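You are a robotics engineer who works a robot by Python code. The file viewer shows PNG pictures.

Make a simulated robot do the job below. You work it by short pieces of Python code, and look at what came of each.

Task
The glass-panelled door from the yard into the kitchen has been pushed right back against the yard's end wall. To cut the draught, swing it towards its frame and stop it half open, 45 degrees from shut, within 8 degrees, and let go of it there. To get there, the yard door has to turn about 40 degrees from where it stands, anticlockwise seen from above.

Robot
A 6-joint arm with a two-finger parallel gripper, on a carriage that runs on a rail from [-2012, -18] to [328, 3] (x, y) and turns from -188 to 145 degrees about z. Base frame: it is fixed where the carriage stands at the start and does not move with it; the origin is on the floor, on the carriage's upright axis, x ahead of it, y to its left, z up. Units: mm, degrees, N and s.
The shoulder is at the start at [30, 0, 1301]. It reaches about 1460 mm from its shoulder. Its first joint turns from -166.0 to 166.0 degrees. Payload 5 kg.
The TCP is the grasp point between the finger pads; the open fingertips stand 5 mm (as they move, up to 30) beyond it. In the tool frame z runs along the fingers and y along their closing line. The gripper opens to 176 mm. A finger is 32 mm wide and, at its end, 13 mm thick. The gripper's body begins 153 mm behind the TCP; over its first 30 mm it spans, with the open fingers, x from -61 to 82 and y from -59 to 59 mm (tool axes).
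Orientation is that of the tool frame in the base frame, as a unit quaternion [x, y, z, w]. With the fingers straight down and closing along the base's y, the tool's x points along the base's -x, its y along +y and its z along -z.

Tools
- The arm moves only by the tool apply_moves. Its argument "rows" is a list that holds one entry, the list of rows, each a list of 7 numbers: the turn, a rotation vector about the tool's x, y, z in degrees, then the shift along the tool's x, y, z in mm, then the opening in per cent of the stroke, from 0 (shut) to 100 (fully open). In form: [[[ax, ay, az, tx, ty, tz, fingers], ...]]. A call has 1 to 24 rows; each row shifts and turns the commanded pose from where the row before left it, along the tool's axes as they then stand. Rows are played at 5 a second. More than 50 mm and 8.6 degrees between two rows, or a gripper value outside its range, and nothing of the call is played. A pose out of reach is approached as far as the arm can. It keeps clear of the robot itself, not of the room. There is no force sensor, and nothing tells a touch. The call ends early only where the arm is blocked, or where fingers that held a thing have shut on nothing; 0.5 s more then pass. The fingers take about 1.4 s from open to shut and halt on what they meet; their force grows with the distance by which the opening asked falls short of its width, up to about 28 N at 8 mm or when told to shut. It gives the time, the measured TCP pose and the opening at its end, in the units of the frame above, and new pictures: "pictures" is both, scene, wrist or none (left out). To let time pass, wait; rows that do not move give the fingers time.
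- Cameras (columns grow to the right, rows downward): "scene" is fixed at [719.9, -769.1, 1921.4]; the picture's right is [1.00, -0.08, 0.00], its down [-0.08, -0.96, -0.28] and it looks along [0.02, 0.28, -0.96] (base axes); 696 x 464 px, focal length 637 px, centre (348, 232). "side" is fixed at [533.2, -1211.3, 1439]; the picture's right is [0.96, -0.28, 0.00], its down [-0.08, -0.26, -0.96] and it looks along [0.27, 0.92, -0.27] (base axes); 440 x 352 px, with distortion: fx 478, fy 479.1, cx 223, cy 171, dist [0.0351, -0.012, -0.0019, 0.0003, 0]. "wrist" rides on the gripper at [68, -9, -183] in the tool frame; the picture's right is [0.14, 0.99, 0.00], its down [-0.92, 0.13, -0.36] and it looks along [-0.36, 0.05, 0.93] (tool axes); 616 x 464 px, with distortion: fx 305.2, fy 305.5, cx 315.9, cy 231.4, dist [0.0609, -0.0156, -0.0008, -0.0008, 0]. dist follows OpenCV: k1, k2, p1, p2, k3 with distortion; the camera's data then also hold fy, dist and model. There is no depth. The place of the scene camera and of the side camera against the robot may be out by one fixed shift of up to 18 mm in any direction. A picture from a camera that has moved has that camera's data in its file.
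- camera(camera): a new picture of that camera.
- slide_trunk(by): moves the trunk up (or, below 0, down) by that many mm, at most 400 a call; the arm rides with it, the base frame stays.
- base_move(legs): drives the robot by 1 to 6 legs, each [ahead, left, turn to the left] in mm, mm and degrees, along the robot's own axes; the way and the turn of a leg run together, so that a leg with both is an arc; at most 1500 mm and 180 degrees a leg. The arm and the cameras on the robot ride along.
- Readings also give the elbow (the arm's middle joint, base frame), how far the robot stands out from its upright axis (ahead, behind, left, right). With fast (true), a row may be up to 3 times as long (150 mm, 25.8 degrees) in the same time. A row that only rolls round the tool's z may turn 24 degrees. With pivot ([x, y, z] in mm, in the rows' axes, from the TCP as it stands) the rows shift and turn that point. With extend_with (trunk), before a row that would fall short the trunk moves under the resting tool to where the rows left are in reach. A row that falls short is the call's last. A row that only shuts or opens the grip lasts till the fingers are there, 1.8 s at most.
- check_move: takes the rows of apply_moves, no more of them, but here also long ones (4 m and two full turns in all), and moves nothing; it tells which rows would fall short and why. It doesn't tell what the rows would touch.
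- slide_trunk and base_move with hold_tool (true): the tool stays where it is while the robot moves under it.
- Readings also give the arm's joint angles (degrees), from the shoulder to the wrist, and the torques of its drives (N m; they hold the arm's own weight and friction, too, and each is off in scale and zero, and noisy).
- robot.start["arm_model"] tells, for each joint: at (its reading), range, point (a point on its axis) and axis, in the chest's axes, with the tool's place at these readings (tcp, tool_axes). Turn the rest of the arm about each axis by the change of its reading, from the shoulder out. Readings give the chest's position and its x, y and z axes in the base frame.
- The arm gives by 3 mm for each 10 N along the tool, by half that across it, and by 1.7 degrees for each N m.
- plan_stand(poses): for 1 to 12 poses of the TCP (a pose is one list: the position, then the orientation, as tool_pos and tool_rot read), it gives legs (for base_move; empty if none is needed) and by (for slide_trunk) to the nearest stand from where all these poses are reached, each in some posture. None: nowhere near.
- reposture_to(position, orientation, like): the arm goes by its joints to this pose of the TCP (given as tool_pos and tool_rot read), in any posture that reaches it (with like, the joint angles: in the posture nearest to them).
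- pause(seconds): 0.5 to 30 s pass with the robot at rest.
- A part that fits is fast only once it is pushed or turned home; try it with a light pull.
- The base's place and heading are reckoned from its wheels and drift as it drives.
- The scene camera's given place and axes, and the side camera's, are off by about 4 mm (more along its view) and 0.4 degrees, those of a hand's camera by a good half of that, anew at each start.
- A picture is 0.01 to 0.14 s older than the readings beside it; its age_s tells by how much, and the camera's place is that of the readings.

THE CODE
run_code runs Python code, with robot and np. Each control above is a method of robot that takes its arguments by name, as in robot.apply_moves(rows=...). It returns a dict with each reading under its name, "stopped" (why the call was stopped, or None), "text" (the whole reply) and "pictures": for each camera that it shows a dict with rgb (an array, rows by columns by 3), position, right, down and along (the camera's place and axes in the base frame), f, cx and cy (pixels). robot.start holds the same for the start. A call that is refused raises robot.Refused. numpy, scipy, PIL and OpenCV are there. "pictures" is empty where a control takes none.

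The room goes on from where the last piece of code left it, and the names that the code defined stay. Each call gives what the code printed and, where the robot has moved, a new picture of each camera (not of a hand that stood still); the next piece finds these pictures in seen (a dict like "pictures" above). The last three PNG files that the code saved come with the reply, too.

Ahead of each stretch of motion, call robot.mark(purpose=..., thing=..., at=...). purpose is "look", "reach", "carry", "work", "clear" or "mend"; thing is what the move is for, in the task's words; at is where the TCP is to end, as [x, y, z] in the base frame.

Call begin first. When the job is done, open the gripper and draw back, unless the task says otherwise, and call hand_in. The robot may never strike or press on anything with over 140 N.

Request:
begin()

```text
The code runs in /workdir/runs/start0.
t: 0.0
tool_pos: [638.0, -490.4, 1283.0]
tool_rot: [-0.001, 1.0, 0.001, 0.0]
grip_width: 175.8
joint angles: [38.9, 30.2, 0.0, 93.5, 0.0, 56.3, -38.9]
joint torques: [1.95, -57.34, 1.24, -19.74, 0.4, 0.12, 0.19]
elbow: [314.0, -228.4, 1839.8]
trunk travel left (down, up): [-268.0, 82.0]
robot x, y, heading: [-0.4, -2.3, 0.2]
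stands out: [709.0, 2243.0, 345.0, 610.0]
chest position: [0.9, -0.7, 1302.5]
chest axes: [[1.0, 0.0, 0.0], [0.0, 1.0, 0.0], [0.0, 0.0, 1.0]]
at 0 s; pictures: scene, wrist, side
```

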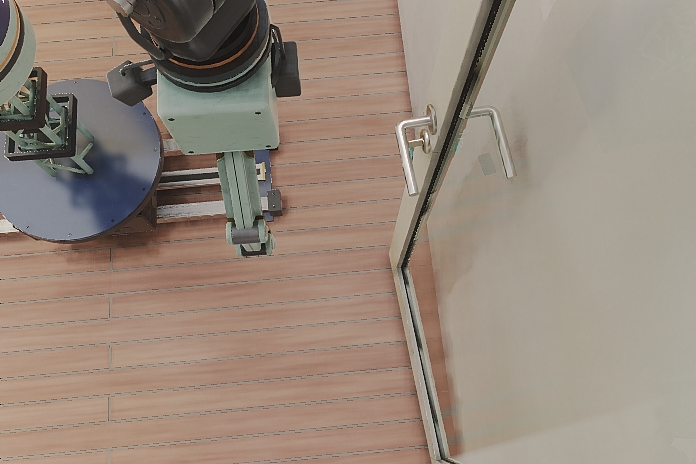

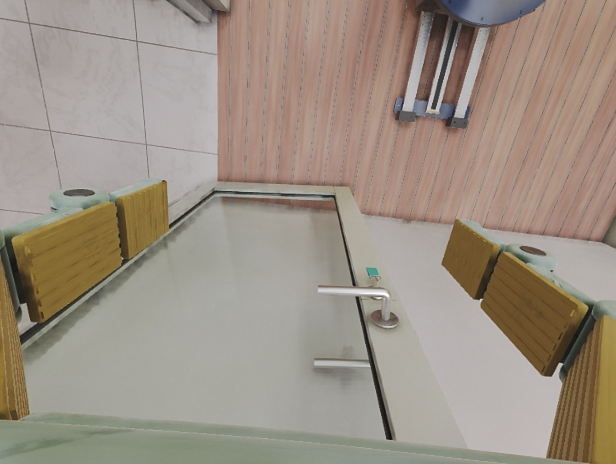

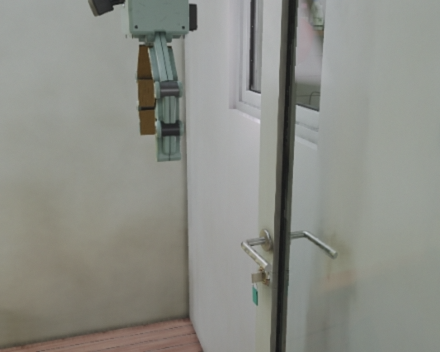

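```python
import cv2, json
from PIL import Image
S=robot.start
for k,v in S.items():
    if k!='pictures': print(k,v)
for n,p in S['pictures'].items():
    print(n,{k:v for k,v in p.items() if k!='rgb'})
    im=Image.fromarray(p['rgb']); im.resize((im.width*2,im.height*2),Image.LANCZOS).save(f'{n}0.png')
```

```text
stopped None
text t: 0.0
tool_pos: [638.0, -490.4, 1283.0]
tool_rot: [-0.001, 1.0, 0.001, 0.0]
grip_width: 175.8
joint angles: [38.9, 30.2, 0.0, 93.5, 0.0, 56.3, -38.9]
joint torques: [1.95, -57.34, 1.24, -19.74, 0.4, 0.12, 0.19]
elbow: [314.0, -228.4, 1839.8]
trunk travel left (down, up): [-268.0, 82.0]
robot x, y, heading: [-0.4, -2.3, 0.2]
stands out: [709.0, 2243.0, 345.0, 610.0]
chest position: [0.9, -0.7, 1302.5]
chest axes: [[1.0, 0.0, 0.0], [0.0, 1.0, 0.0], [0.0, 0.0, 1.0]]
t 0.0
tool_pos [638.0, -490.4, 1283.0]
tool_rot [-0.001, 1.0, 0.001, 0.0]
grip_width 175.8
joint angles [38.9, 30.2, 0.0, 93.5, 0.0, 56.3, -38.9]
joint torques [1.95, -57.34, 1.24, -19.74, 0.4, 0.12, 0.19]
elbow [314.0, -228.4, 1839.8]
trunk travel left (down, up) [-268.0, 82.0]
robot x, y, heading [-0.4, -2.3, 0.2]
stands out [709.0, 2243.0, 345.0, 610.0]
chest position [0.9, -0.7, 1302.5]
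chest axes [[1.0, 0.0, 0.0], [0.0, 1.0, 0.0], [0.0, 0.0, 1.0]]
arm_model {'at': [38.86, 30.16, 0.0, 93.52, 0.0, 56.32, -38.86], 'range': [[-164.0, 164.0], [-84.0, 118.0], [0.0, 0.0], [2.0, 147.0], [-164.0, 164.0], [-115.0, 115.0], [-172.0, 172.0]], 'point': [[30.0, 0.0, -178.0], [30.0, 0.0, 0.0], [106.3, -61.4, 168.5], [314.5, -229.2, 539.0], [431.5, -323.4, 493.0], [638.7, -490.4, 315.6], [638.7, -490.4, 245.6]], 'axis': [[0.0, 0.0, -1.0], [0.6274, 0.7787, 0.0], [0.0, 0.0, 0.0], [0.6274, 0.7787, 0.0], [0.648, -0.5221, -0.5546], [0.6274, 0.7787, 0.0], [-0.0001, 0.0, -1.0]], 'slides': [False, False, False, False, False, False, False], 'tcp': [638.7, -490.4, -17.4], 'tool_axes': [[-1.0, 0.0, 0.0001], [0.0, 1.0, 0.0], [-0.0001, 0.0, -1.0]]}
scene {'position': array([ 719.9, -769.1, 1921.4]), 'right': array([ 0.9967, -0.0812,  0.    ]), 'down': array([-0.078 , -0.958 , -0.2759]), 'along': array([ 0.0224,  0.275 , -0.9612]), 'f': 637.4, 'cx': 348.0, 'cy': 232.0, 'age_s': 0.112}
wrist {'position': array([ 571.5, -500.8, 1467.3]), 'right': array([-1.388e-01,  9.903e-01, -4.000e-04]), 'down': array([0.9233, 0.1296, 0.3617]), 'along': array([ 0.3582,  0.0498, -0.9323]), 'f': 305.2, 'cx': 315.9, 'cy': 231.4, 'fy': 305.5, 'dist': array([ 0.0609, -0.0156, -0.0008, -0.0008,  0.    ]), 'model': 'radial', 'age_s': 0.113}
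side {'position': array([  533.2, -1211.3,  1439. ]), 'right': array([ 0.9594, -0.2819,  0.    ]), 'down': array([-0.0762, -0.2592, -0.9628]), 'along': array([ 0.2714,  0.9238, -0.2701]), 'f': 478.0, 'cx': 223.0, 'cy': 171.0, 'fy': 479.1, 'dist': array([ 0.0351, -0.012 , -0.0019,  0.0003,  0.    ]), 'model': 'radial', 'age_s': 0.118}
at 0 s; pictures: scene0.png, wrist0.png, side0.png
```

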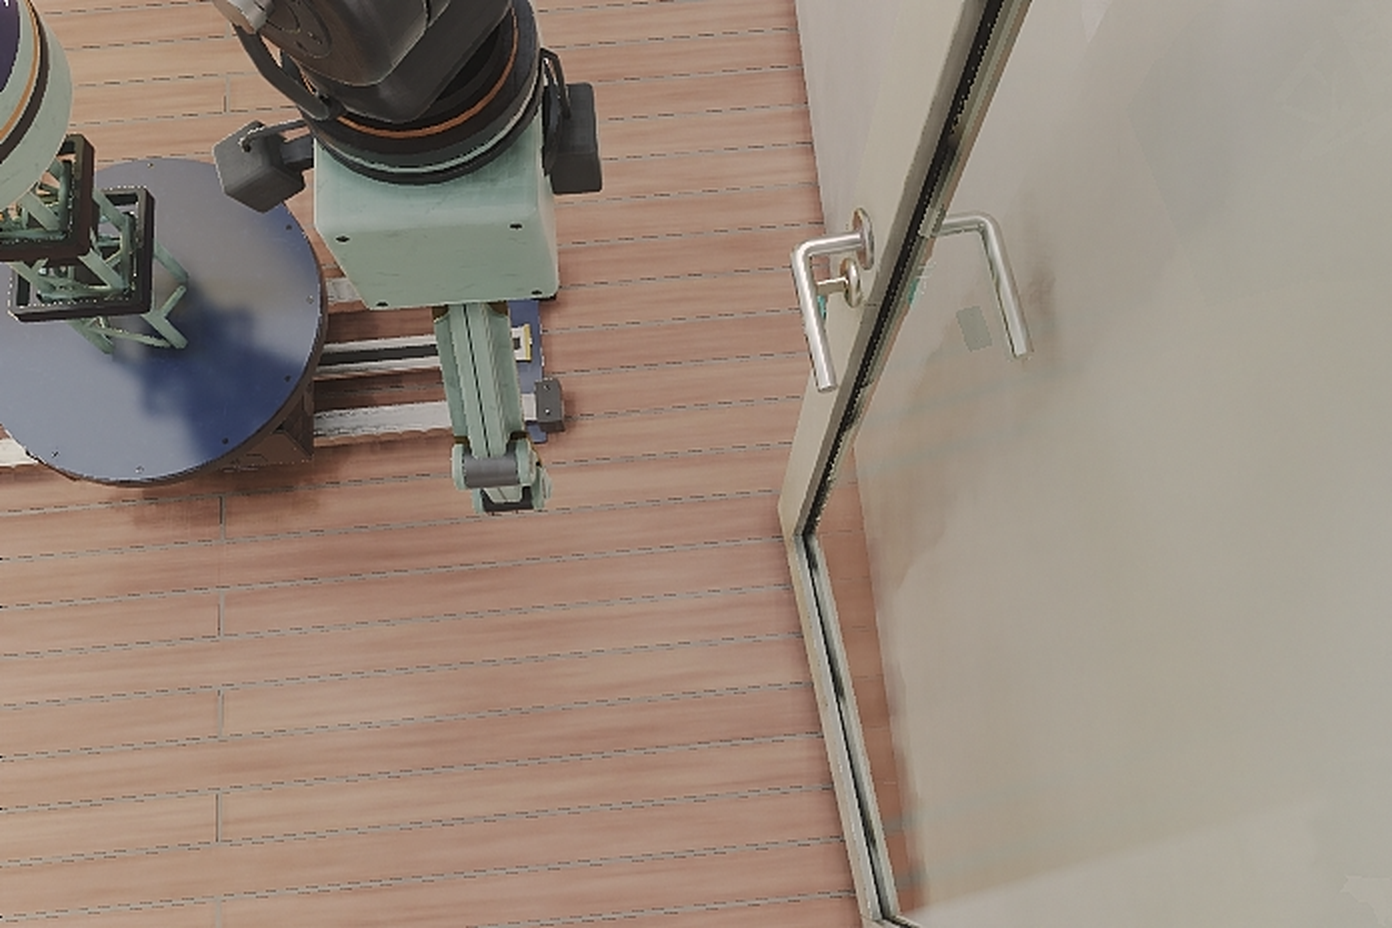

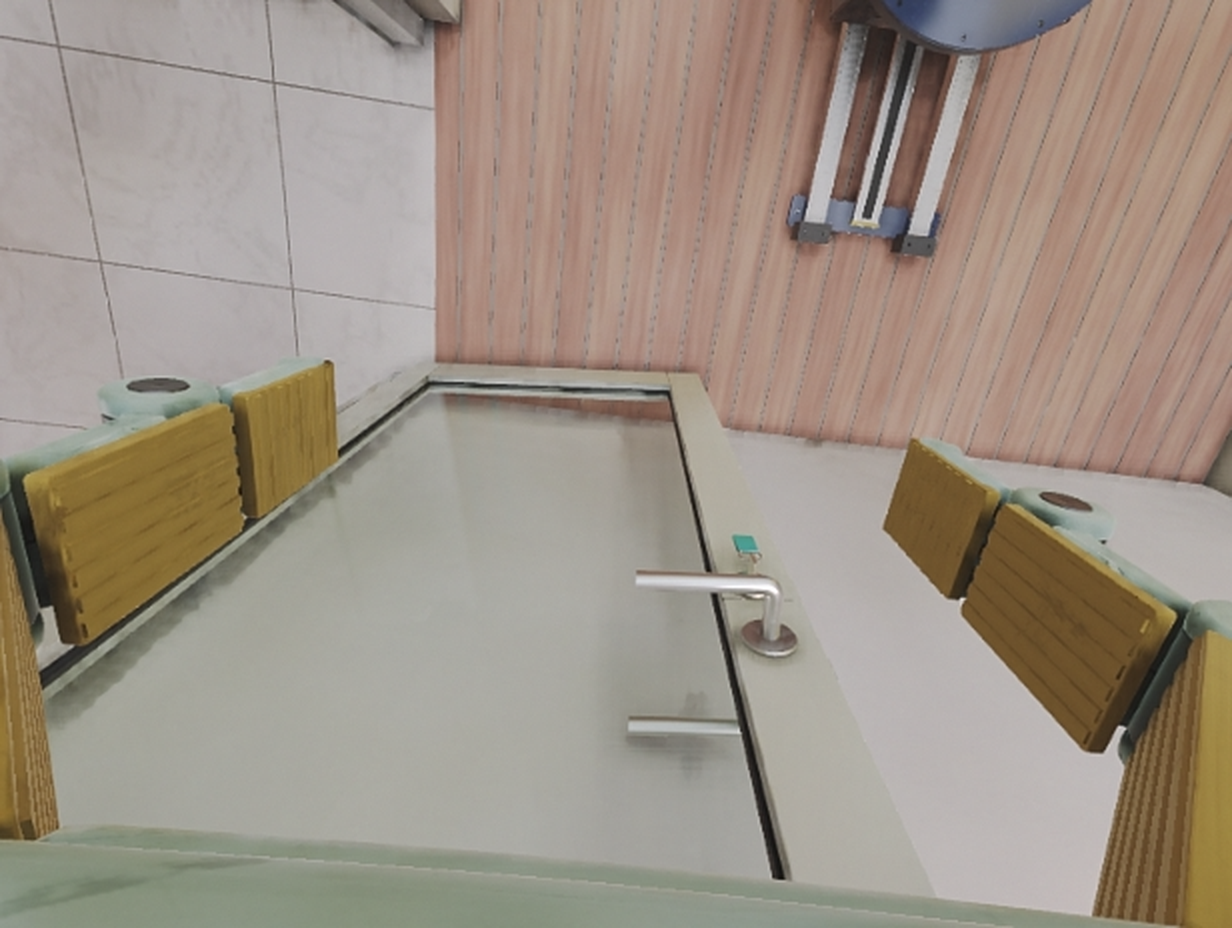

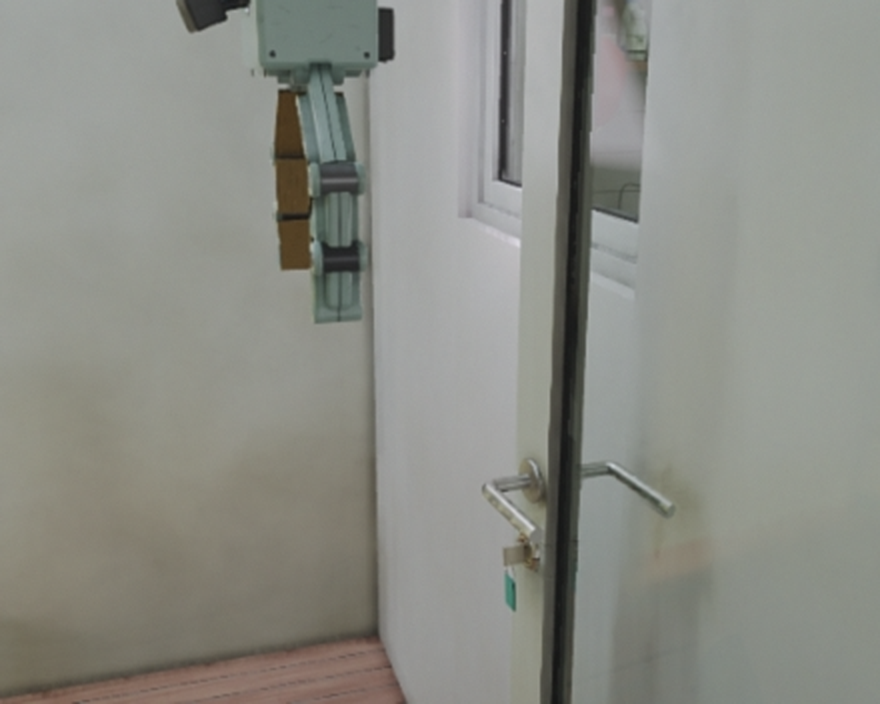

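```python
P0=S['pictures']
def ray(p,u,v):
    K=np.array([[p['f'],0,p['cx']],[0,p.get('fy',p['f']),p['cy']],[0,0,1.]])
    d=np.array(p.get('dist',np.zeros(5)),float)
    x,y=cv2.undistortPoints(np.array([[[u,v]]],float),K,d)[0,0]
    r=np.array(p['right'])*x+np.array(p['down'])*y+np.array(p['along'])
    return np.array(p['position'],float),r/np.linalg.norm(r)
def proj(p,X):
    X=np.atleast_2d(np.array(X,float))-p['position']
    c=np.stack([X@p['right'],X@p['down'],X@p['along']],1)
    K=np.array([[p['f'],0,p['cx']],[0,p.get('fy',p['f']),p['cy']],[0,0,1.]])
    d=np.array(p.get('dist',np.zeros(5)),float)
    return cv2.projectPoints(c,np.zeros(3),np.zeros(3),K,d)[0][:,0]
def onz(p,u,v,z=0):
    o,r=ray(p,u,v); return o+r*(z-o[2])/r[2]
def tri(rs):
    A=np.zeros((3,3));b=np.zeros(3)
    for o,r in rs:
        M=np.eye(3)-np.outer(r,r);A+=M;b+=M@o
    X=np.linalg.solve(A,b)
    return X,[round(float(np.linalg.norm(np.cross(X-o,r))),1) for o,r in rs]
def crop(p,x0,y0,x1,y1,s,name,step=10):
    im=cv2.resize(p['rgb'][y0:y1,x0:x1],None,fx=s,fy=s,interpolation=cv2.INTER_CUBIC).copy()
    for x in range((x0//step+1)*step,x1,step):
        X=int((x-x0+.5)*s); cv2.line(im,(X,0),(X,8),(255,255,0),1); cv2.putText(im,str(x),(X-12,20),0,.38,(255,255,0),1)
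        for y in range((y0//step+1)*step,y1,step):
            cv2.circle(im,(X,int((y-y0+.5)*s)),1,(0,0,255),-1)
    for y in range((y0//step+1)*step,y1,step):
        Y=int((y-y0+.5)*s); cv2.line(im,(0,Y),(8,Y),(255,255,0),1); cv2.putText(im,str(y),(10,Y+4),0,.38,(255,255,0),1)
    Image.fromarray(im).save(name)
crop(P0['scene'],380,90,530,210,7,'a.png')
crop(P0['wrist'],300,255,420,380,7,'b.png')
crop(P0['side'],230,215,350,315,8,'c.png')
```

```text
at 0 s; pictures: a.png, b.png, c.png
```

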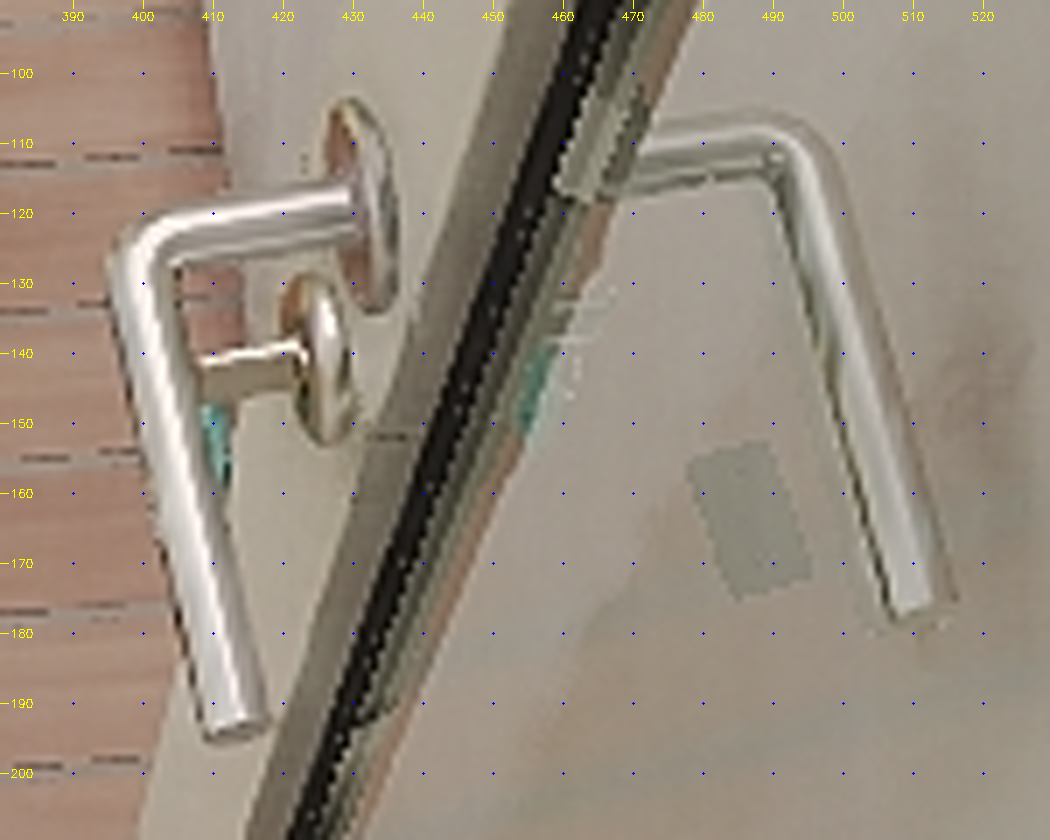

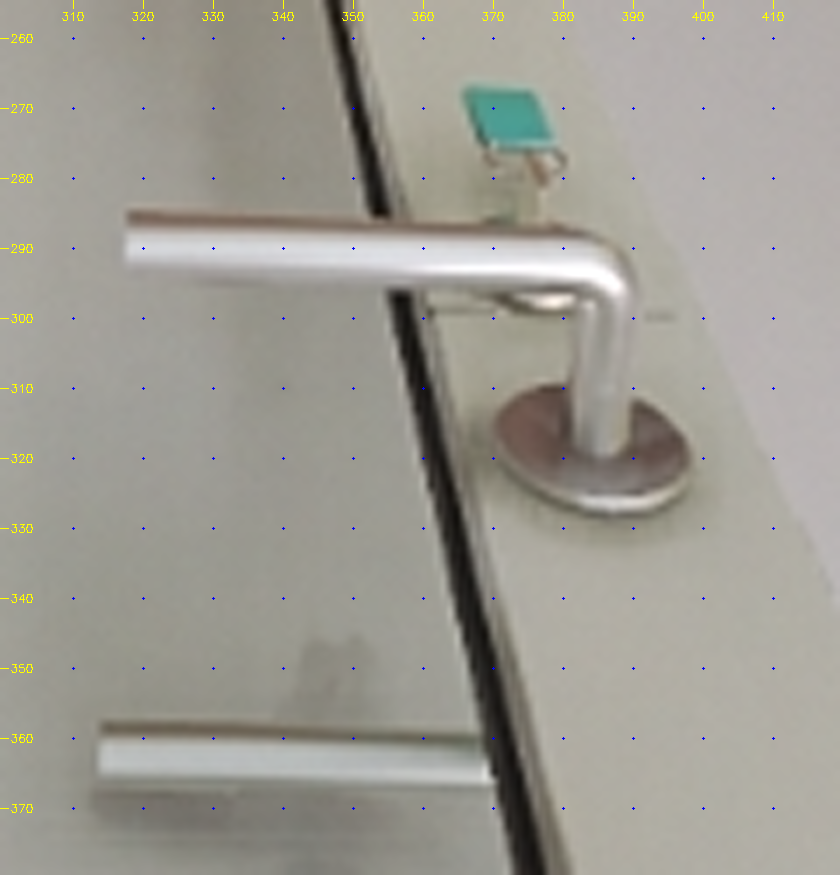

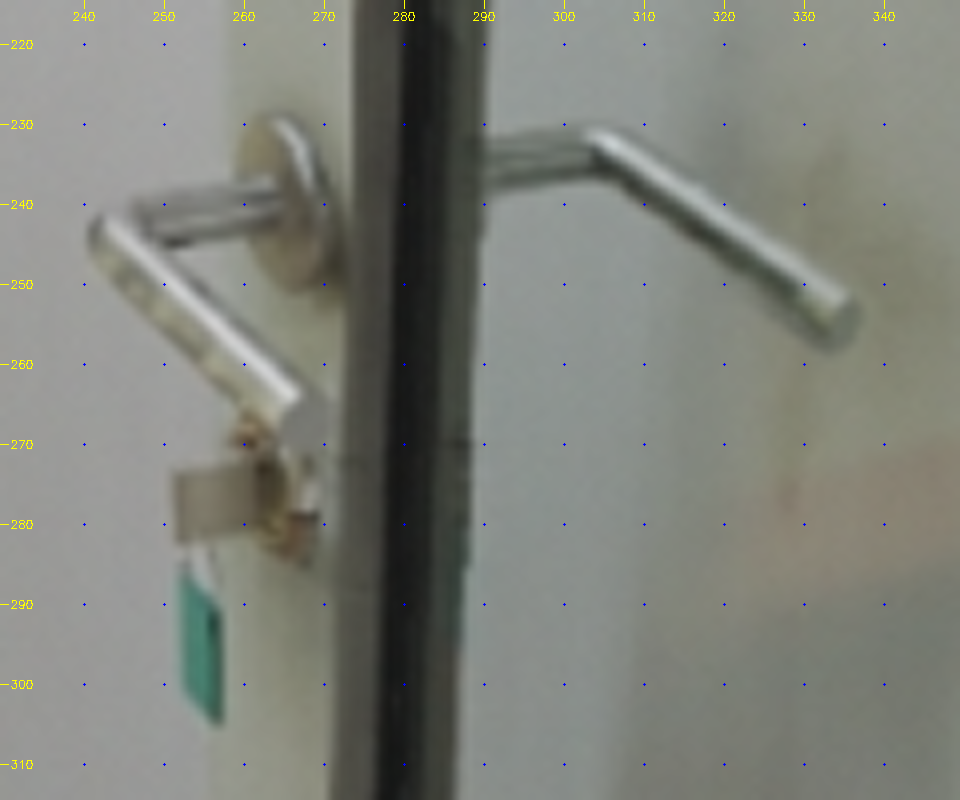

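```python
np.set_printoptions(precision=1,suppress=True)
F={'tip':dict(scene=(413,193.5),wrist=(317.5,288.5),side=(267.7,267.5)),
'elbow':dict(scene=(398.5,124),wrist=(386.3,291.5),side=(243,243.7)),
'root':dict(scene=(430,119.5),wrist=(385,318),side=(264.5,240)),
'tip2':dict(scene=(511.5,177),wrist=(313.7,361.5),side=(333.7,255.3)),
'elbow2':dict(scene=(493,110),side=(304,233))}
for k,d in F.items():
    print(k,tri([ray(P0[c],*uv) for c,uv in d.items()]))
    for a,b in [('scene','side'),('scene','wrist'),('side','wrist')]:
        if a in d and b in d: print('   ',a,b,tri([ray(P0[a],*d[a]),ray(P0[b],*d[b])]))
crop(P0['wrist'],160,160,380,240,6,'a.png')
crop(P0['wrist'],150,0,270,70,8,'b.png')
crop(P0['scene'],370,230,490,464,4,'c.png')
```

```text
tip (array([ 841.1, -460.9, 1026.9]), [1.1, 0.4, 1.0])
    scene side (array([ 840.9, -461.5, 1027.3]), [1.0, 1.0])
    scene wrist (array([ 842.3, -460.6, 1024.8]), [0.4, 0.4])
    side wrist (array([ 840.6, -460.5, 1027.1]), [0.4, 0.4])
elbow (array([ 831.3, -346.3, 1026.1]), [1.2, 0.5, 0.8])
    scene side (array([ 831.2, -347.2, 1026.7]), [0.9, 0.9])
    scene wrist (array([ 832.6, -345.4, 1023.4]), [0.5, 0.5])
    side wrist (array([ 830.8, -346. , 1026.4]), [0.2, 0.2])
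root (array([ 881.5, -339.9, 1025.9]), [3.3, 3.3, 0.9])
    scene side (array([ 880. , -344. , 1027.5]), [1.0, 1.0])
    scene wrist (array([ 882.1, -339.8, 1025.6]), [3.3, 3.3])
    side wrist (array([ 883. , -336.2, 1024.6]), [1.1, 1.1])
tip2 (array([ 989.5, -446.3, 1027.3]), [2.5, 3.2, 5.0])
    scene side (array([ 989.1, -445.4, 1024.7]), [3.5, 3.5])
    scene wrist (array([ 991.6, -447.1, 1028.9]), [1.3, 1.3])
    side wrist (array([ 987.7, -446. , 1028.2]), [4.0, 4.0])
elbow2 (array([ 976.9, -335.6, 1028.4]), [2.8, 2.8])
    scene side (array([ 976.9, -335.6, 1028.4]), [2.8, 2.8])
at 0 s; pictures: a.png, b.png, c.png
```

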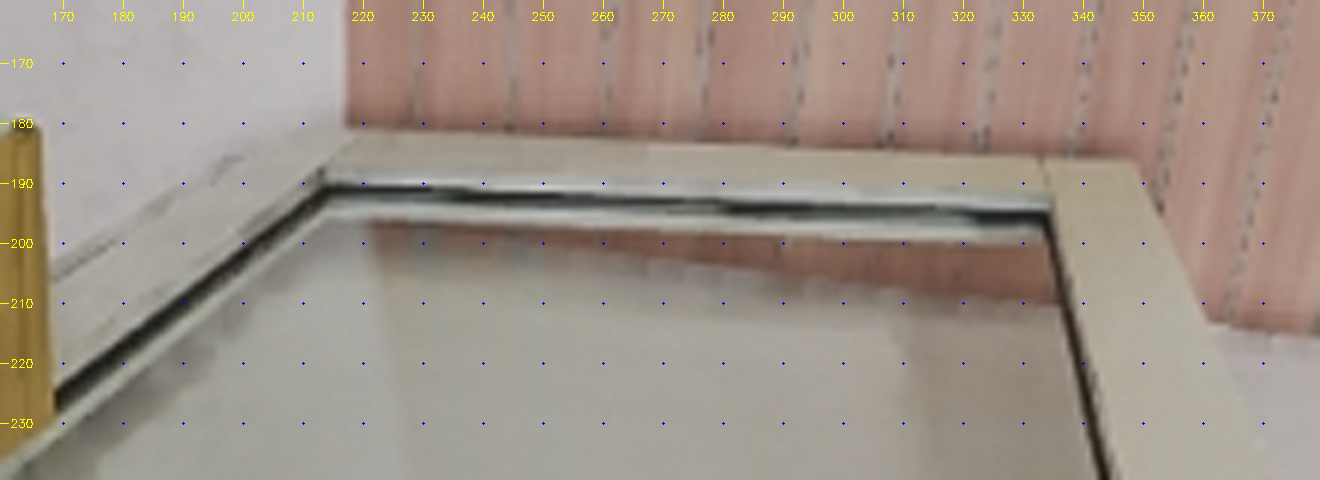

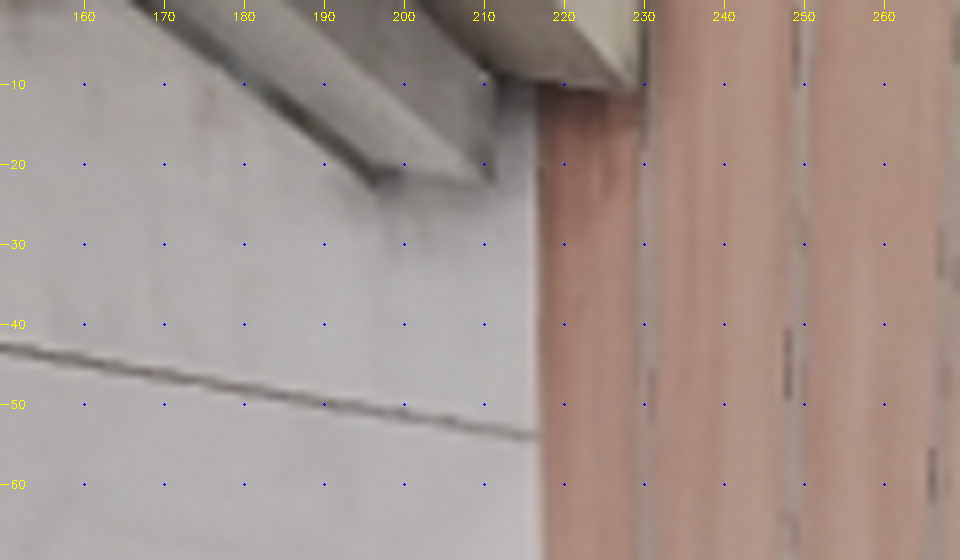

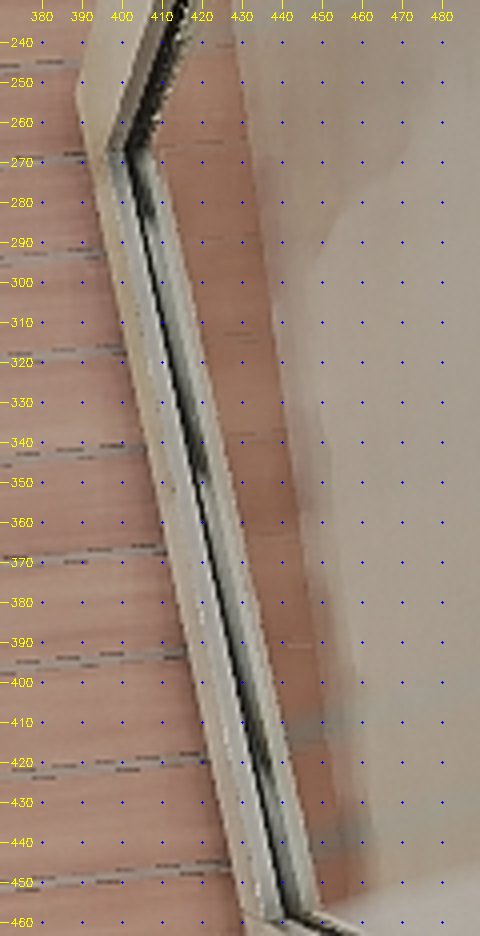

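```python
w=P0['wrist'];sc=P0['scene']
for n,uv in dict(free_bot=(348.5,186.3),joint=(333,185.5),hinge_joint=(219,181),thr1=(217,175),thr2=(216.5,15),thr3=(217,90),jambA=(211,22),jambB=(196,21.5),wallc=(229,11.5),wall1=(362,213.5),wall2=(600,241),wall3=(335,210),wall4=(222,197),hb=(205,180.5)).items():
    print(n,onz(w,*uv,0),onz(w,*uv,10))
for n,uv in dict(free_bot=(388.5,253),b2=(430,460),wall1=(398,0),wall2=(462,450),pl1=(110,284.5),pl2=(390,269)).items():
    print(n,onz(sc,*uv,0),onz(sc,*uv,10))
print(tri([ray(w,334,192.5),ray(sc,396.5,267)]))
print(tri([ray(w,213.5,187.8),ray(sc,434,458)]))
# rectify the wrist picture on floor and door plane
def rect(p,O,U,V,nu,nv,s=1.):
    a,b=np.meshgrid(np.arange(nu)*s,np.arange(nv)*s)
    X=np.array(O)+a[...,None]*np.array(U)+b[...,None]*np.array(V)
    uv=proj(p,X.reshape(-1,3)).reshape(nv,nu,2).astype(np.float32)
    return cv2.remap(p['rgb'],uv[...,0],uv[...,1],cv2.INTER_CUBIC)
im=rect(w,[-200,200,0],[1,0,0],[0,-1,0],700,900,2.).copy()
for x in range(-200,1200,100):
    cv2.putText(im,str(x),((x+200)//2,12),0,.35,(255,255,0))
    for y in range(200,-1600,-100):
        cv2.circle(im,((x+200)//2,(200-y)//2),1,(0,0,255),-1); cv2.putText(im,str(y),(2,(200-y)//2),0,.35,(255,255,0))
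Image.fromarray(im).save('a.png')
g=w['rgb'][160:240,150:240].astype(float); g=np.clip((g-g.mean())*3+128,0,255).astype(np.uint8)
ww=dict(w); ww['rgb']=w['rgb'].copy(); ww['rgb'][160:240,150:240]=g
crop(ww,150,160,240,240,10,'b.png')
```

```text
free_bot [ 880.3 -297.9    0. ] [ 878.2 -299.3   10. ]
joint [ 886.8 -373.2    0. ] [ 884.6 -374.1   10. ]
hinge_joint [ 942.9 -919.9    0. ] [ 940.3 -917.1   10. ]
thr1 [ 915.3 -929.8    0. ] [ 912.9 -926.9   10. ]
thr2 [ 283.4 -937.7    0. ] [ 285.3 -934.7   10. ]
thr3 [ 548.7 -934.3    0. ] [ 548.9 -931.3   10. ]
jambA [ 309.6 -959.1    0. ] [ 311.4 -955.9   10. ]
jambB [  317.2 -1017.4     0. ] [  318.9 -1013.9    10. ]
wallc [ 264.6 -889.4    0. ] [ 266.7 -886.7   10. ]
wall1 [1007.4 -205.9    0. ] [1004.4 -208.    10. ]
wall2 [ 988.9 1000.7    0. ] [986.  990.4  10. ]
wall3 [1008.  -343.5    0. ] [1005.  -344.6   10. ]
wall4 [1020.2 -903.9    0. ] [1017.2 -901.1   10. ]
hb [ 950.1 -985.7    0. ] [ 947.5 -982.4   10. ]
free_bot [ 884.6 -297.3    0. ] [ 883.7 -299.7   10. ]
b2 [ 942.4 -910.7    0. ] [ 941.2 -910.    10. ]
wall1 [1007.8  608.9    0. ] [1006.3  601.7   10. ]
wall2 [1036.6 -891.4    0. ] [1034.9 -890.7   10. ]
pl1 [  24.3 -327.     0. ] [  28.  -329.3   10. ]
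pl2 [ 884.2 -348.3    0. ] [ 883.3 -350.4   10. ]
(array([ 891.2, -373.5,  128.3]), [1.9, 1.9])
(array([ 933.7, -894.5,  167.2]), [0.3, 0.3])
at 0 s; pictures: a.png, b.png
```

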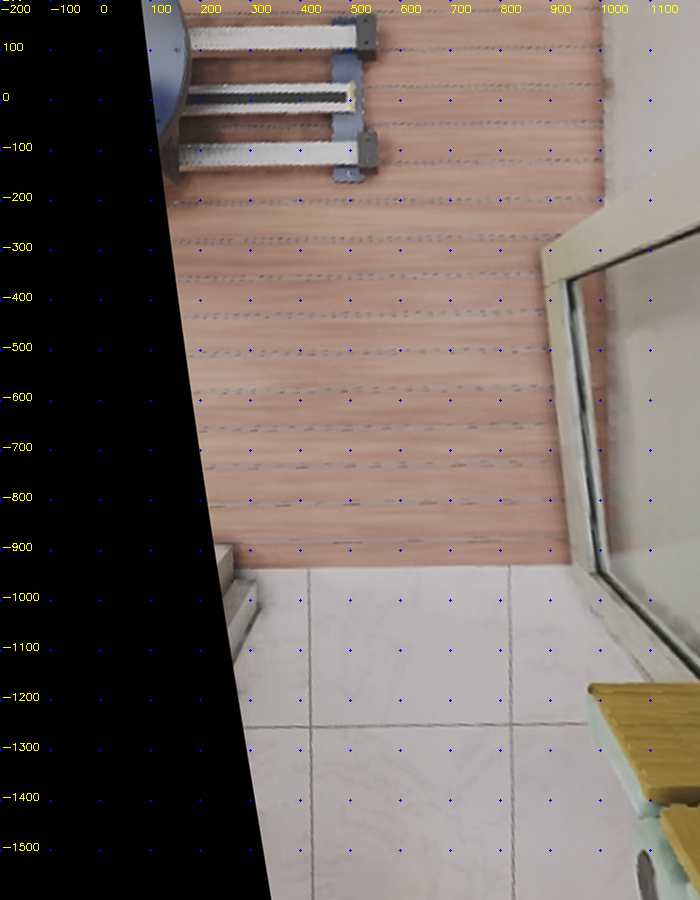

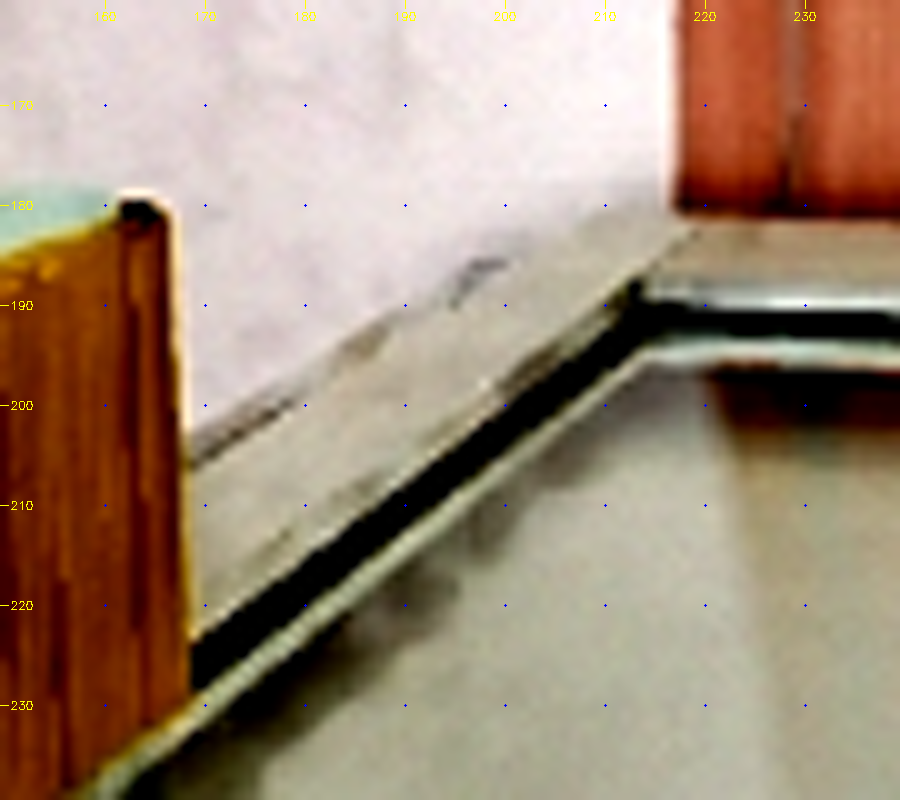

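```python
from scipy.spatial.transform import Rotation as Rot, Slerp
from scipy.optimize import least_squares
AM=S['arm_model']; chest=np.array(S['chest position'])
def fk(q,pts=False):
    T=np.eye(4); out=[]
    for i in range(7):
        a=np.array(AM['axis'][i]);p=np.array(AM['point'][i])
        out.append(T[:3,:3]@p+T[:3,3]+chest)
        if np.linalg.norm(a)<.5: continue
        R=Rot.from_rotvec(a/np.linalg.norm(a)*np.radians(q[i]-AM['at'][i])).as_matrix()
        M=np.eye(4);M[:3,:3]=R;M[:3,3]=p-R@p;T=T@M
    P=T[:3,:3]@np.array(AM['tcp'])+T[:3,3]+chest; R=T[:3,:3]@np.array(AM['tool_axes']).T
    return (P,R,out) if pts else (P,R)
def ik(P,R,q0):
    def f(q):
        p,r=fk(q); return np.r_[p-P,Rot.from_matrix(r.T@R).as_rotvec()*300,q[2],(q-q0)*1e-4]
    return least_squares(f,q0).x
up=np.array([0,0,1.])
def Rz(a): return Rot.from_euler('z',a,degrees=True).as_matrix()
def gR(ang,tilt):
    d=Rz(ang)@[1,0,0]; n=Rz(ang-90)@[1,0,0]; t=np.radians(tilt)
    z=n*np.cos(t)-up*np.sin(t); x=d; return np.stack([x,np.cross(z,x),z],1)
H=np.array([988,-968,0.]); G=np.array([837,-412,1026.3]); A0=95.5
q0=np.array(S['joint angles'])
p0=np.array(S['tool_pos']);R0=Rot.from_quat(S['tool_rot']).as_matrix()
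for tilt in (55,60,65):
    Rg=gR(A0,tilt); pre=G-90*Rg[:,2]; q=q0.copy(); print('tilt',tilt)
    sl=Slerp([0,1],Rot.from_matrix([R0,Rg]))
    for s in np.linspace(0,1,9)[1:]:
        q=ik(p0+(pre-p0)*s,sl(s).as_matrix(),q)
        if s in(.25,.5,.75,1): print('  app',q)
    for a in (0,10,20,30,40):
        q=ik(H+Rz(a)@(G-H),Rz(a)@Rg,q); _,_,o=fk(q,True); print('  sw',a,q,o[3],o[5],H+Rz(a)@(np.array([881,-299,0])-H))
# door plane rectification
d=Rz(A0)@[1,0,0]
im=rect(w,np.array([881,-299,1200])+d*50,-d,[0,0,-1],450,620,2.).copy()
im=cv2.resize(im,None,fx=1.5,fy=1.5)
for s in range(0,850,50): cv2.putText(im,str(s),(int((s+50)*.75)-8,925),0,.35,(255,0,0)); cv2.line(im,(int((s+50)*.75),905),(int((s+50)*.75),913),(255,0,0))
Image.fromarray(im).save('a.png')
```

```text
tilt 55
  app [ 40.1  32.8   0.   95.9  12.3  50.  -27.5]
  app [ 40.6  34.9  -0.  100.4  27.2  40.7 -19.7]
  app [ 39.9  37.2  -0.  106.2  49.7  30.2 -19.9]
  app [ 37.6  40.3   0.  112.1  88.8  23.1 -36.1]
  sw 0 [ 34.9  47.7   0.  107.2  97.5  22.  -42.9] [ 450.  -293.  1706.1] [ 646.9 -430.3 1299.1] [ 881. -299.    0.]
  sw 10 [ 43.3  46.6  -0.  110.8  85.4  29.5 -48.2] [ 397.  -345.5 1716.1] [ 558.7 -497.7 1299.1] [ 766.5 -327.7    0. ]
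  sw 20 [ 52.   47.    0.  109.5  69.2  36.8 -49.5] [ 342.5 -399.2 1712.5] [ 483.5 -579.4 1299.1] [ 658.6 -375.9    0. ]
  sw 30 [ 59.7  49.   -0.  103.3  53.2  45.5 -49.5] [ 293.2 -449.6 1694.5] [ 423.7 -672.9 1299.1] [ 560.8 -442.1    0. ]
  sw 40 [ 65.7  52.8   0.   92.4  40.   56.4 -50.2] [ 255.2 -496.9 1659.5] [ 381.  -775.3 1299.1] [ 476.  -524.3    0. ]
tilt 60
  app [ 39.5  32.9   0.   95.4  10.5  50.4 -25.5]
  app [ 39.4  35.1   0.   99.   22.6  41.6 -14.4]
  app [ 38.4  37.3   0.  103.8  39.3  30.9  -8.4]
  app [ 35.9  40.    0.  108.6  68.5  20.8 -14.5]
  sw 0 [ 33.7  47.4  -0.  104.5  78.3  18.8 -23. ] [ 454.3 -283.2 1708.6] [ 671.3 -427.9 1314.7] [ 881. -299.    0.]
  sw 10 [ 41.7  45.9   0.  109.   74.   25.9 -35.6] [ 403.1 -331.8 1721.8] [ 582.3 -491.1 1314.7] [ 766.5 -327.7    0. ]
  sw 20 [ 50.1  46.1  -0.  108.7  62.   33.3 -41.1] [ 350.8 -383.6 1720.8] [ 505.6 -568.8 1314.7] [ 658.6 -375.9    0. ]
  sw 30 [ 57.9  47.8  -0.  103.5  48.5  41.8 -44. ] [ 302.6 -433.9 1705.6] [ 443.7 -658.6 1314.7] [ 560.8 -442.1    0. ]
  sw 40 [ 64.1  51.2   0.   93.7  36.6  52.2 -46.8] [ 264.3 -481.8 1674. ] [ 398.2 -757.9 1314.7] [ 476.  -524.3    0. ]
tilt 65
  app [ 38.8  33.    0.   94.9   8.6  50.9 -23.5]
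  app [38.2 35.3  0.  97.5 18.1 42.9 -9.4]
  app [ 36.8  37.6   0.  101.2  29.7  32.8   2.1]
  app [ 34.3  40.2   0.  104.8  46.9  21.7   8.2]
  sw 0 [ 32.5  47.5   0.  101.5  55.2  18.5   0.9] [ 460.3 -274.6 1708.2] [ 696.9 -425.5 1328.1] [ 881. -299.    0.]
  sw 10 [ 40.   45.6  -0.  107.   59.5  23.8 -20.1] [ 410.5 -319.3 1724.8] [ 607.1 -484.2 1328.1] [ 766.5 -327.7    0. ]
  sw 20 [ 48.2  45.4   0.  107.7  53.   30.5 -31. ] [ 360.  -368.9 1726.9] [ 528.9 -557.7 1328.1] [ 658.6 -375.9    0. ]
  sw 30 [ 56.   46.8   0.  103.6  42.7  38.5 -37.5] [ 312.8 -418.6 1714.7] [ 464.6 -643.7 1328.1] [ 560.8 -442.1    0. ]
  sw 40 [ 62.5  49.9   0.   95.   32.6  48.2 -42.8] [ 274.  -466.8 1686.8] [ 416.3 -739.5 1328.1] [ 476.  -524.3    0. ]
at 0 s; pictures: a.png
```

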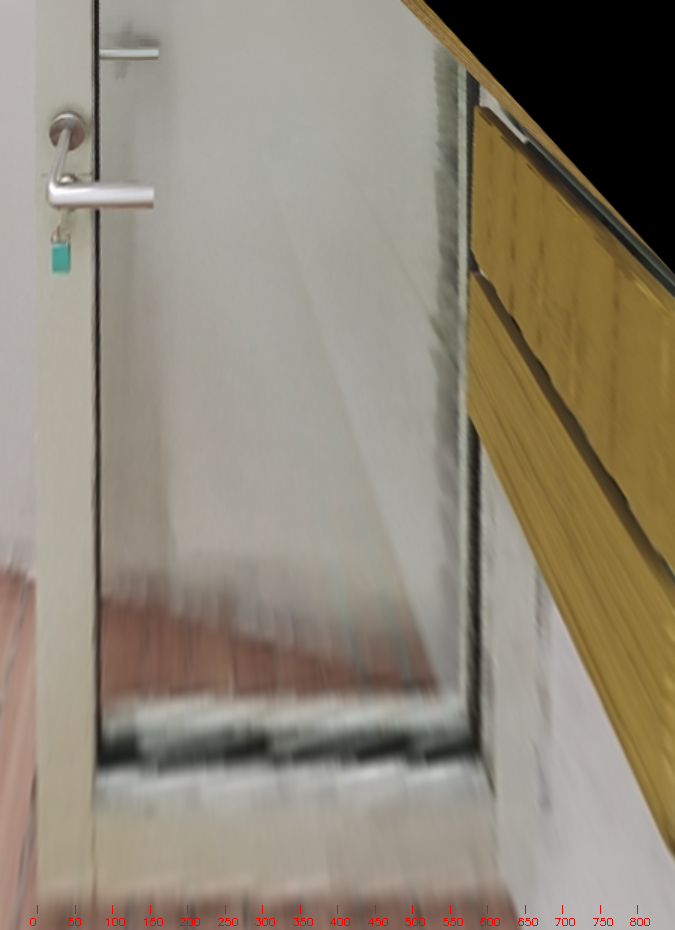

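```python
H=np.array([988,-977,0.]); G=np.array([837.5,-418,1026.3]); TILT=57
Rg=gR(A0,TILT); pre=G-75*Rg[:,2]
cmd=[p0.copy(),R0.copy()]
def mkrows(poses):
    p,R=cmd; rows=[]
    for P,Q,g in poses:
        rows.append([*map(float,np.degrees(Rot.from_matrix(R.T@Q).as_rotvec())),*map(float,R.T@(P-p)),float(g)]); p,R=P,Q
    return rows
def go(poses,**k):
    r=robot.apply_moves(rows=[mkrows(poses)],**k); cmd[0],cmd[1]=poses[-1][0].copy(),poses[-1][1].copy()
    print(r['text']); Rm=Rot.from_quat(r['tool_rot']).as_matrix()
    print('stopped',r['stopped'],'err',np.array(r['tool_pos'])-cmd[0],np.degrees(Rot.from_matrix(cmd[1].T@Rm).as_rotvec()))
    return r
def ease(n,ramp=3):
    v=np.array([min(1,(i+1)/(ramp+1),(n-i)/(ramp+1)) for i in range(n)]); return np.clip(np.cumsum(v)/v.sum(),0,1)
sl=Slerp([0,1],Rot.from_matrix([R0,Rg]))
poses=[(p0+(pre-p0)*s,sl(s).as_matrix(),100+(29-100)*s) for s in ease(14,2)]
c=robot.check_move(rows=[mkrows(poses)]); print(c['text'])
robot.mark(purpose='reach',thing="yard door's handle",at=[float(v) for v in G])
r=go(poses)
```

```text
every row is in reach
t: 3.3
tool_pos: [796.8, -423.9, 1090.5]
tool_rot: [0.647, 0.707, 0.21, 0.191]
grip_width: 51.4
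joint angles: [36.9, 41.6, 0.0, 109.1, 81.0, 21.8, -27.4]
joint torques: [1.2, -63.43, 1.43, -14.55, 1.03, 0.91, 0.2]
elbow: [401.7, -279.6, 1758.3]
joints allow a turn about the tool's z of: [200.0, -140.0]
trunk travel left (down, up): [-268.0, 82.0]
robot x, y, heading: [-0.4, -2.3, 0.2]
stands out: [847.0, 2243.0, 345.0, 508.0]
chest position: [0.9, -0.9, 1302.5]
chest axes: [[1.0, -0.0001, 0.0], [0.0001, 1.0, 0.0002], [0.0, -0.0002, 1.0]]
stopped None err [-0.  -2.   1.3] [ 0.  -0.1  0.4]
at 3 s; pictures: scene, wrist, side
```

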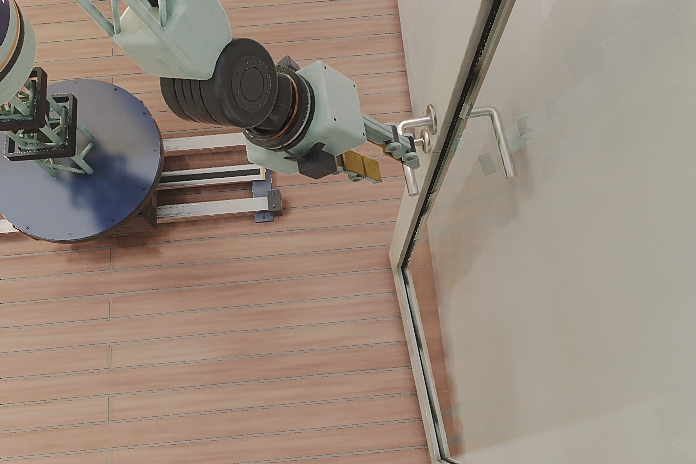

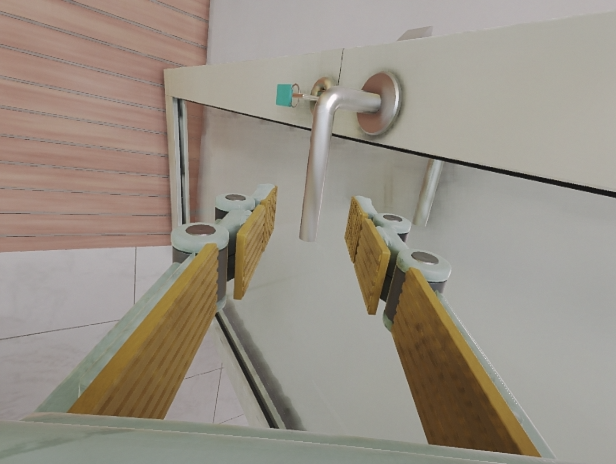

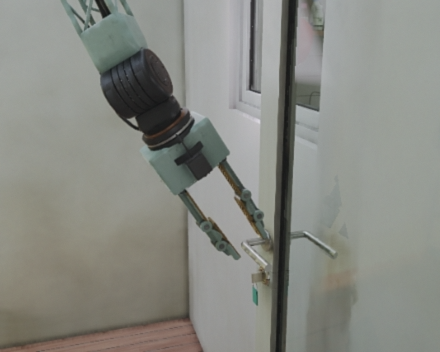

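```python
P1=seen; w1=P1['wrist']
print(proj(w1,[[841.1,-460.9,1026.9],[831.3,-346.3,1026.1],G]))
tipw=tri([ray(w1,307.3,239.5),ray(w,317.5,288.5),ray(P0['side'],267.7,267.5),ray(sc,413,193.5)]);print(tipw)
elw=tri([ray(w1,327,97),ray(w,386.3,291.5),ray(P0['side'],243,243.7),ray(sc,398.5,124)]);print(elw)
crop(w1,230,60,420,260,5,'a.png')
crop(P1['side'],170,170,310,310,6,'b.png')
crop(w1,140,200,300,440,4,'c.png')
```

```text
[[309.6 241.2]
 [329.  104.7]
 [316.  195.3]]
(array([ 841. , -460.4, 1025.7]), [1.7, 0.8, 1.1, 1.4])
(array([ 831.8, -343.6, 1023.4]), [3.0, 1.6, 1.6, 2.2])
at 3 s; pictures: a.png, b.png, c.png
```

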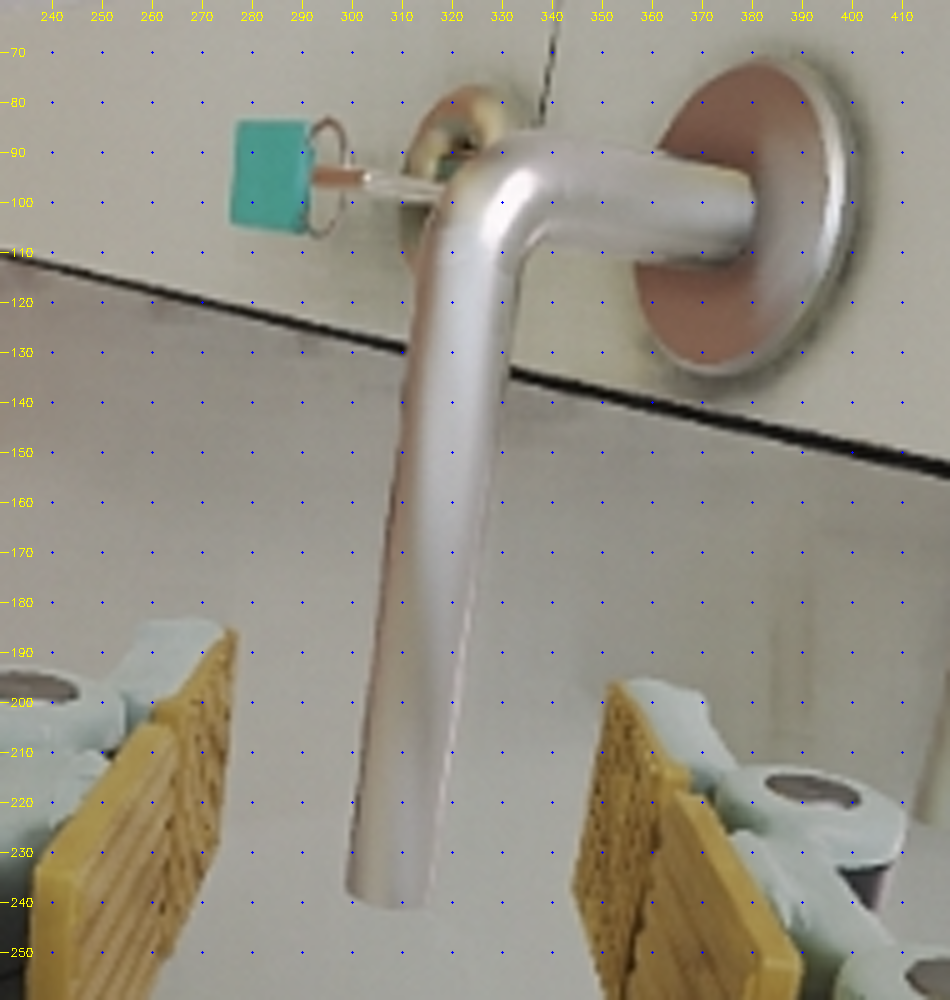

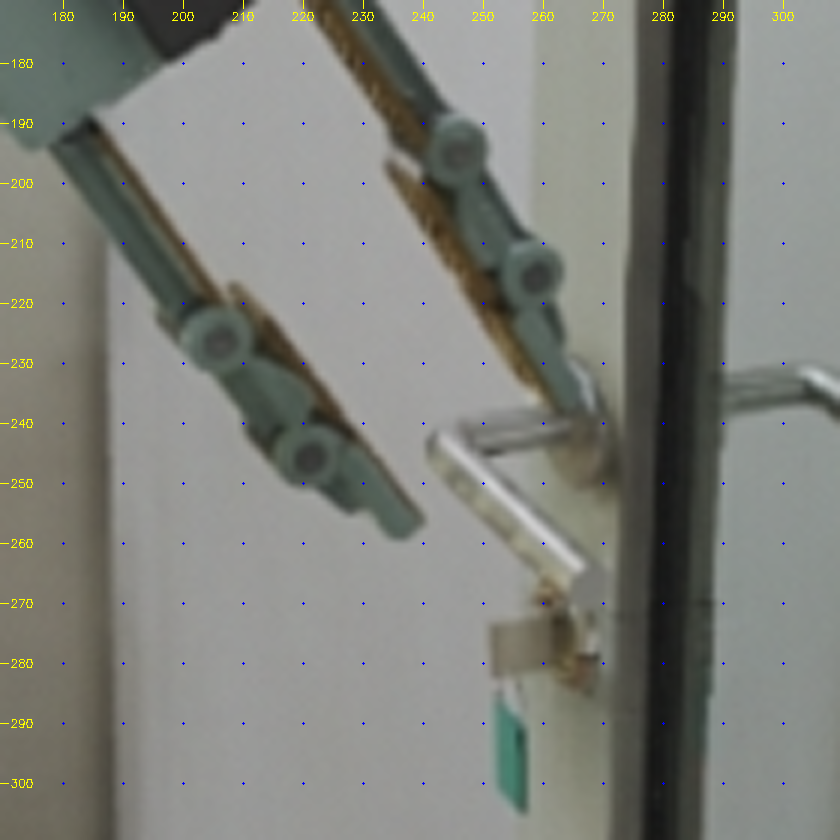

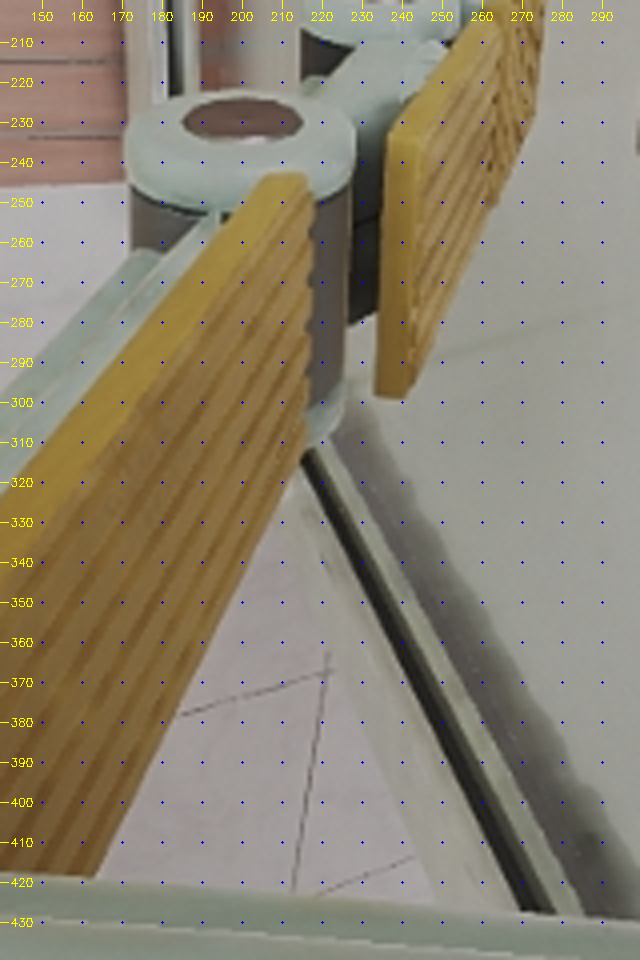

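```python
Gc=G-1.7*Rg[:,1]+np.array([0,1.5,-1.0])
robot.mark(purpose='reach',thing="yard door's handle",at=[float(v) for v in Gc])
poses=[(pre+(Gc-pre)*s,Rg,29-7*s) for s in ease(5,2)]+[(Gc,Rg,0)]
r=go(poses)
```

```text
t: 5.4
tool_pos: [835.4, -417.7, 1027.6]
tool_rot: [0.644, 0.711, 0.209, 0.19]
grip_width: 14.3
joint angles: [34.8, 47.7, 0.0, 105.6, 88.7, 20.6, -34.2]
joint torques: [0.24, -63.48, 1.21, -11.41, 0.92, 1.35, 0.14]
elbow: [451.8, -293.3, 1705.2]
joints allow a turn about the tool's z of: [210.0, -140.0]
trunk travel left (down, up): [-268.0, 82.0]
robot x, y, heading: [-0.4, -2.3, 0.2]
stands out: [869.0, 2243.0, 345.0, 504.0]
chest position: [0.6, -0.7, 1302.5]
chest axes: [[1.0, -0.0002, 0.0002], [0.0002, 1.0, 0.0], [-0.0002, 0.0, 1.0]]
stopped None err [-0.7 -1.1  3.2] [ 0.2  0.  -0.2]
at 5 s; pictures: scene, wrist, side
```

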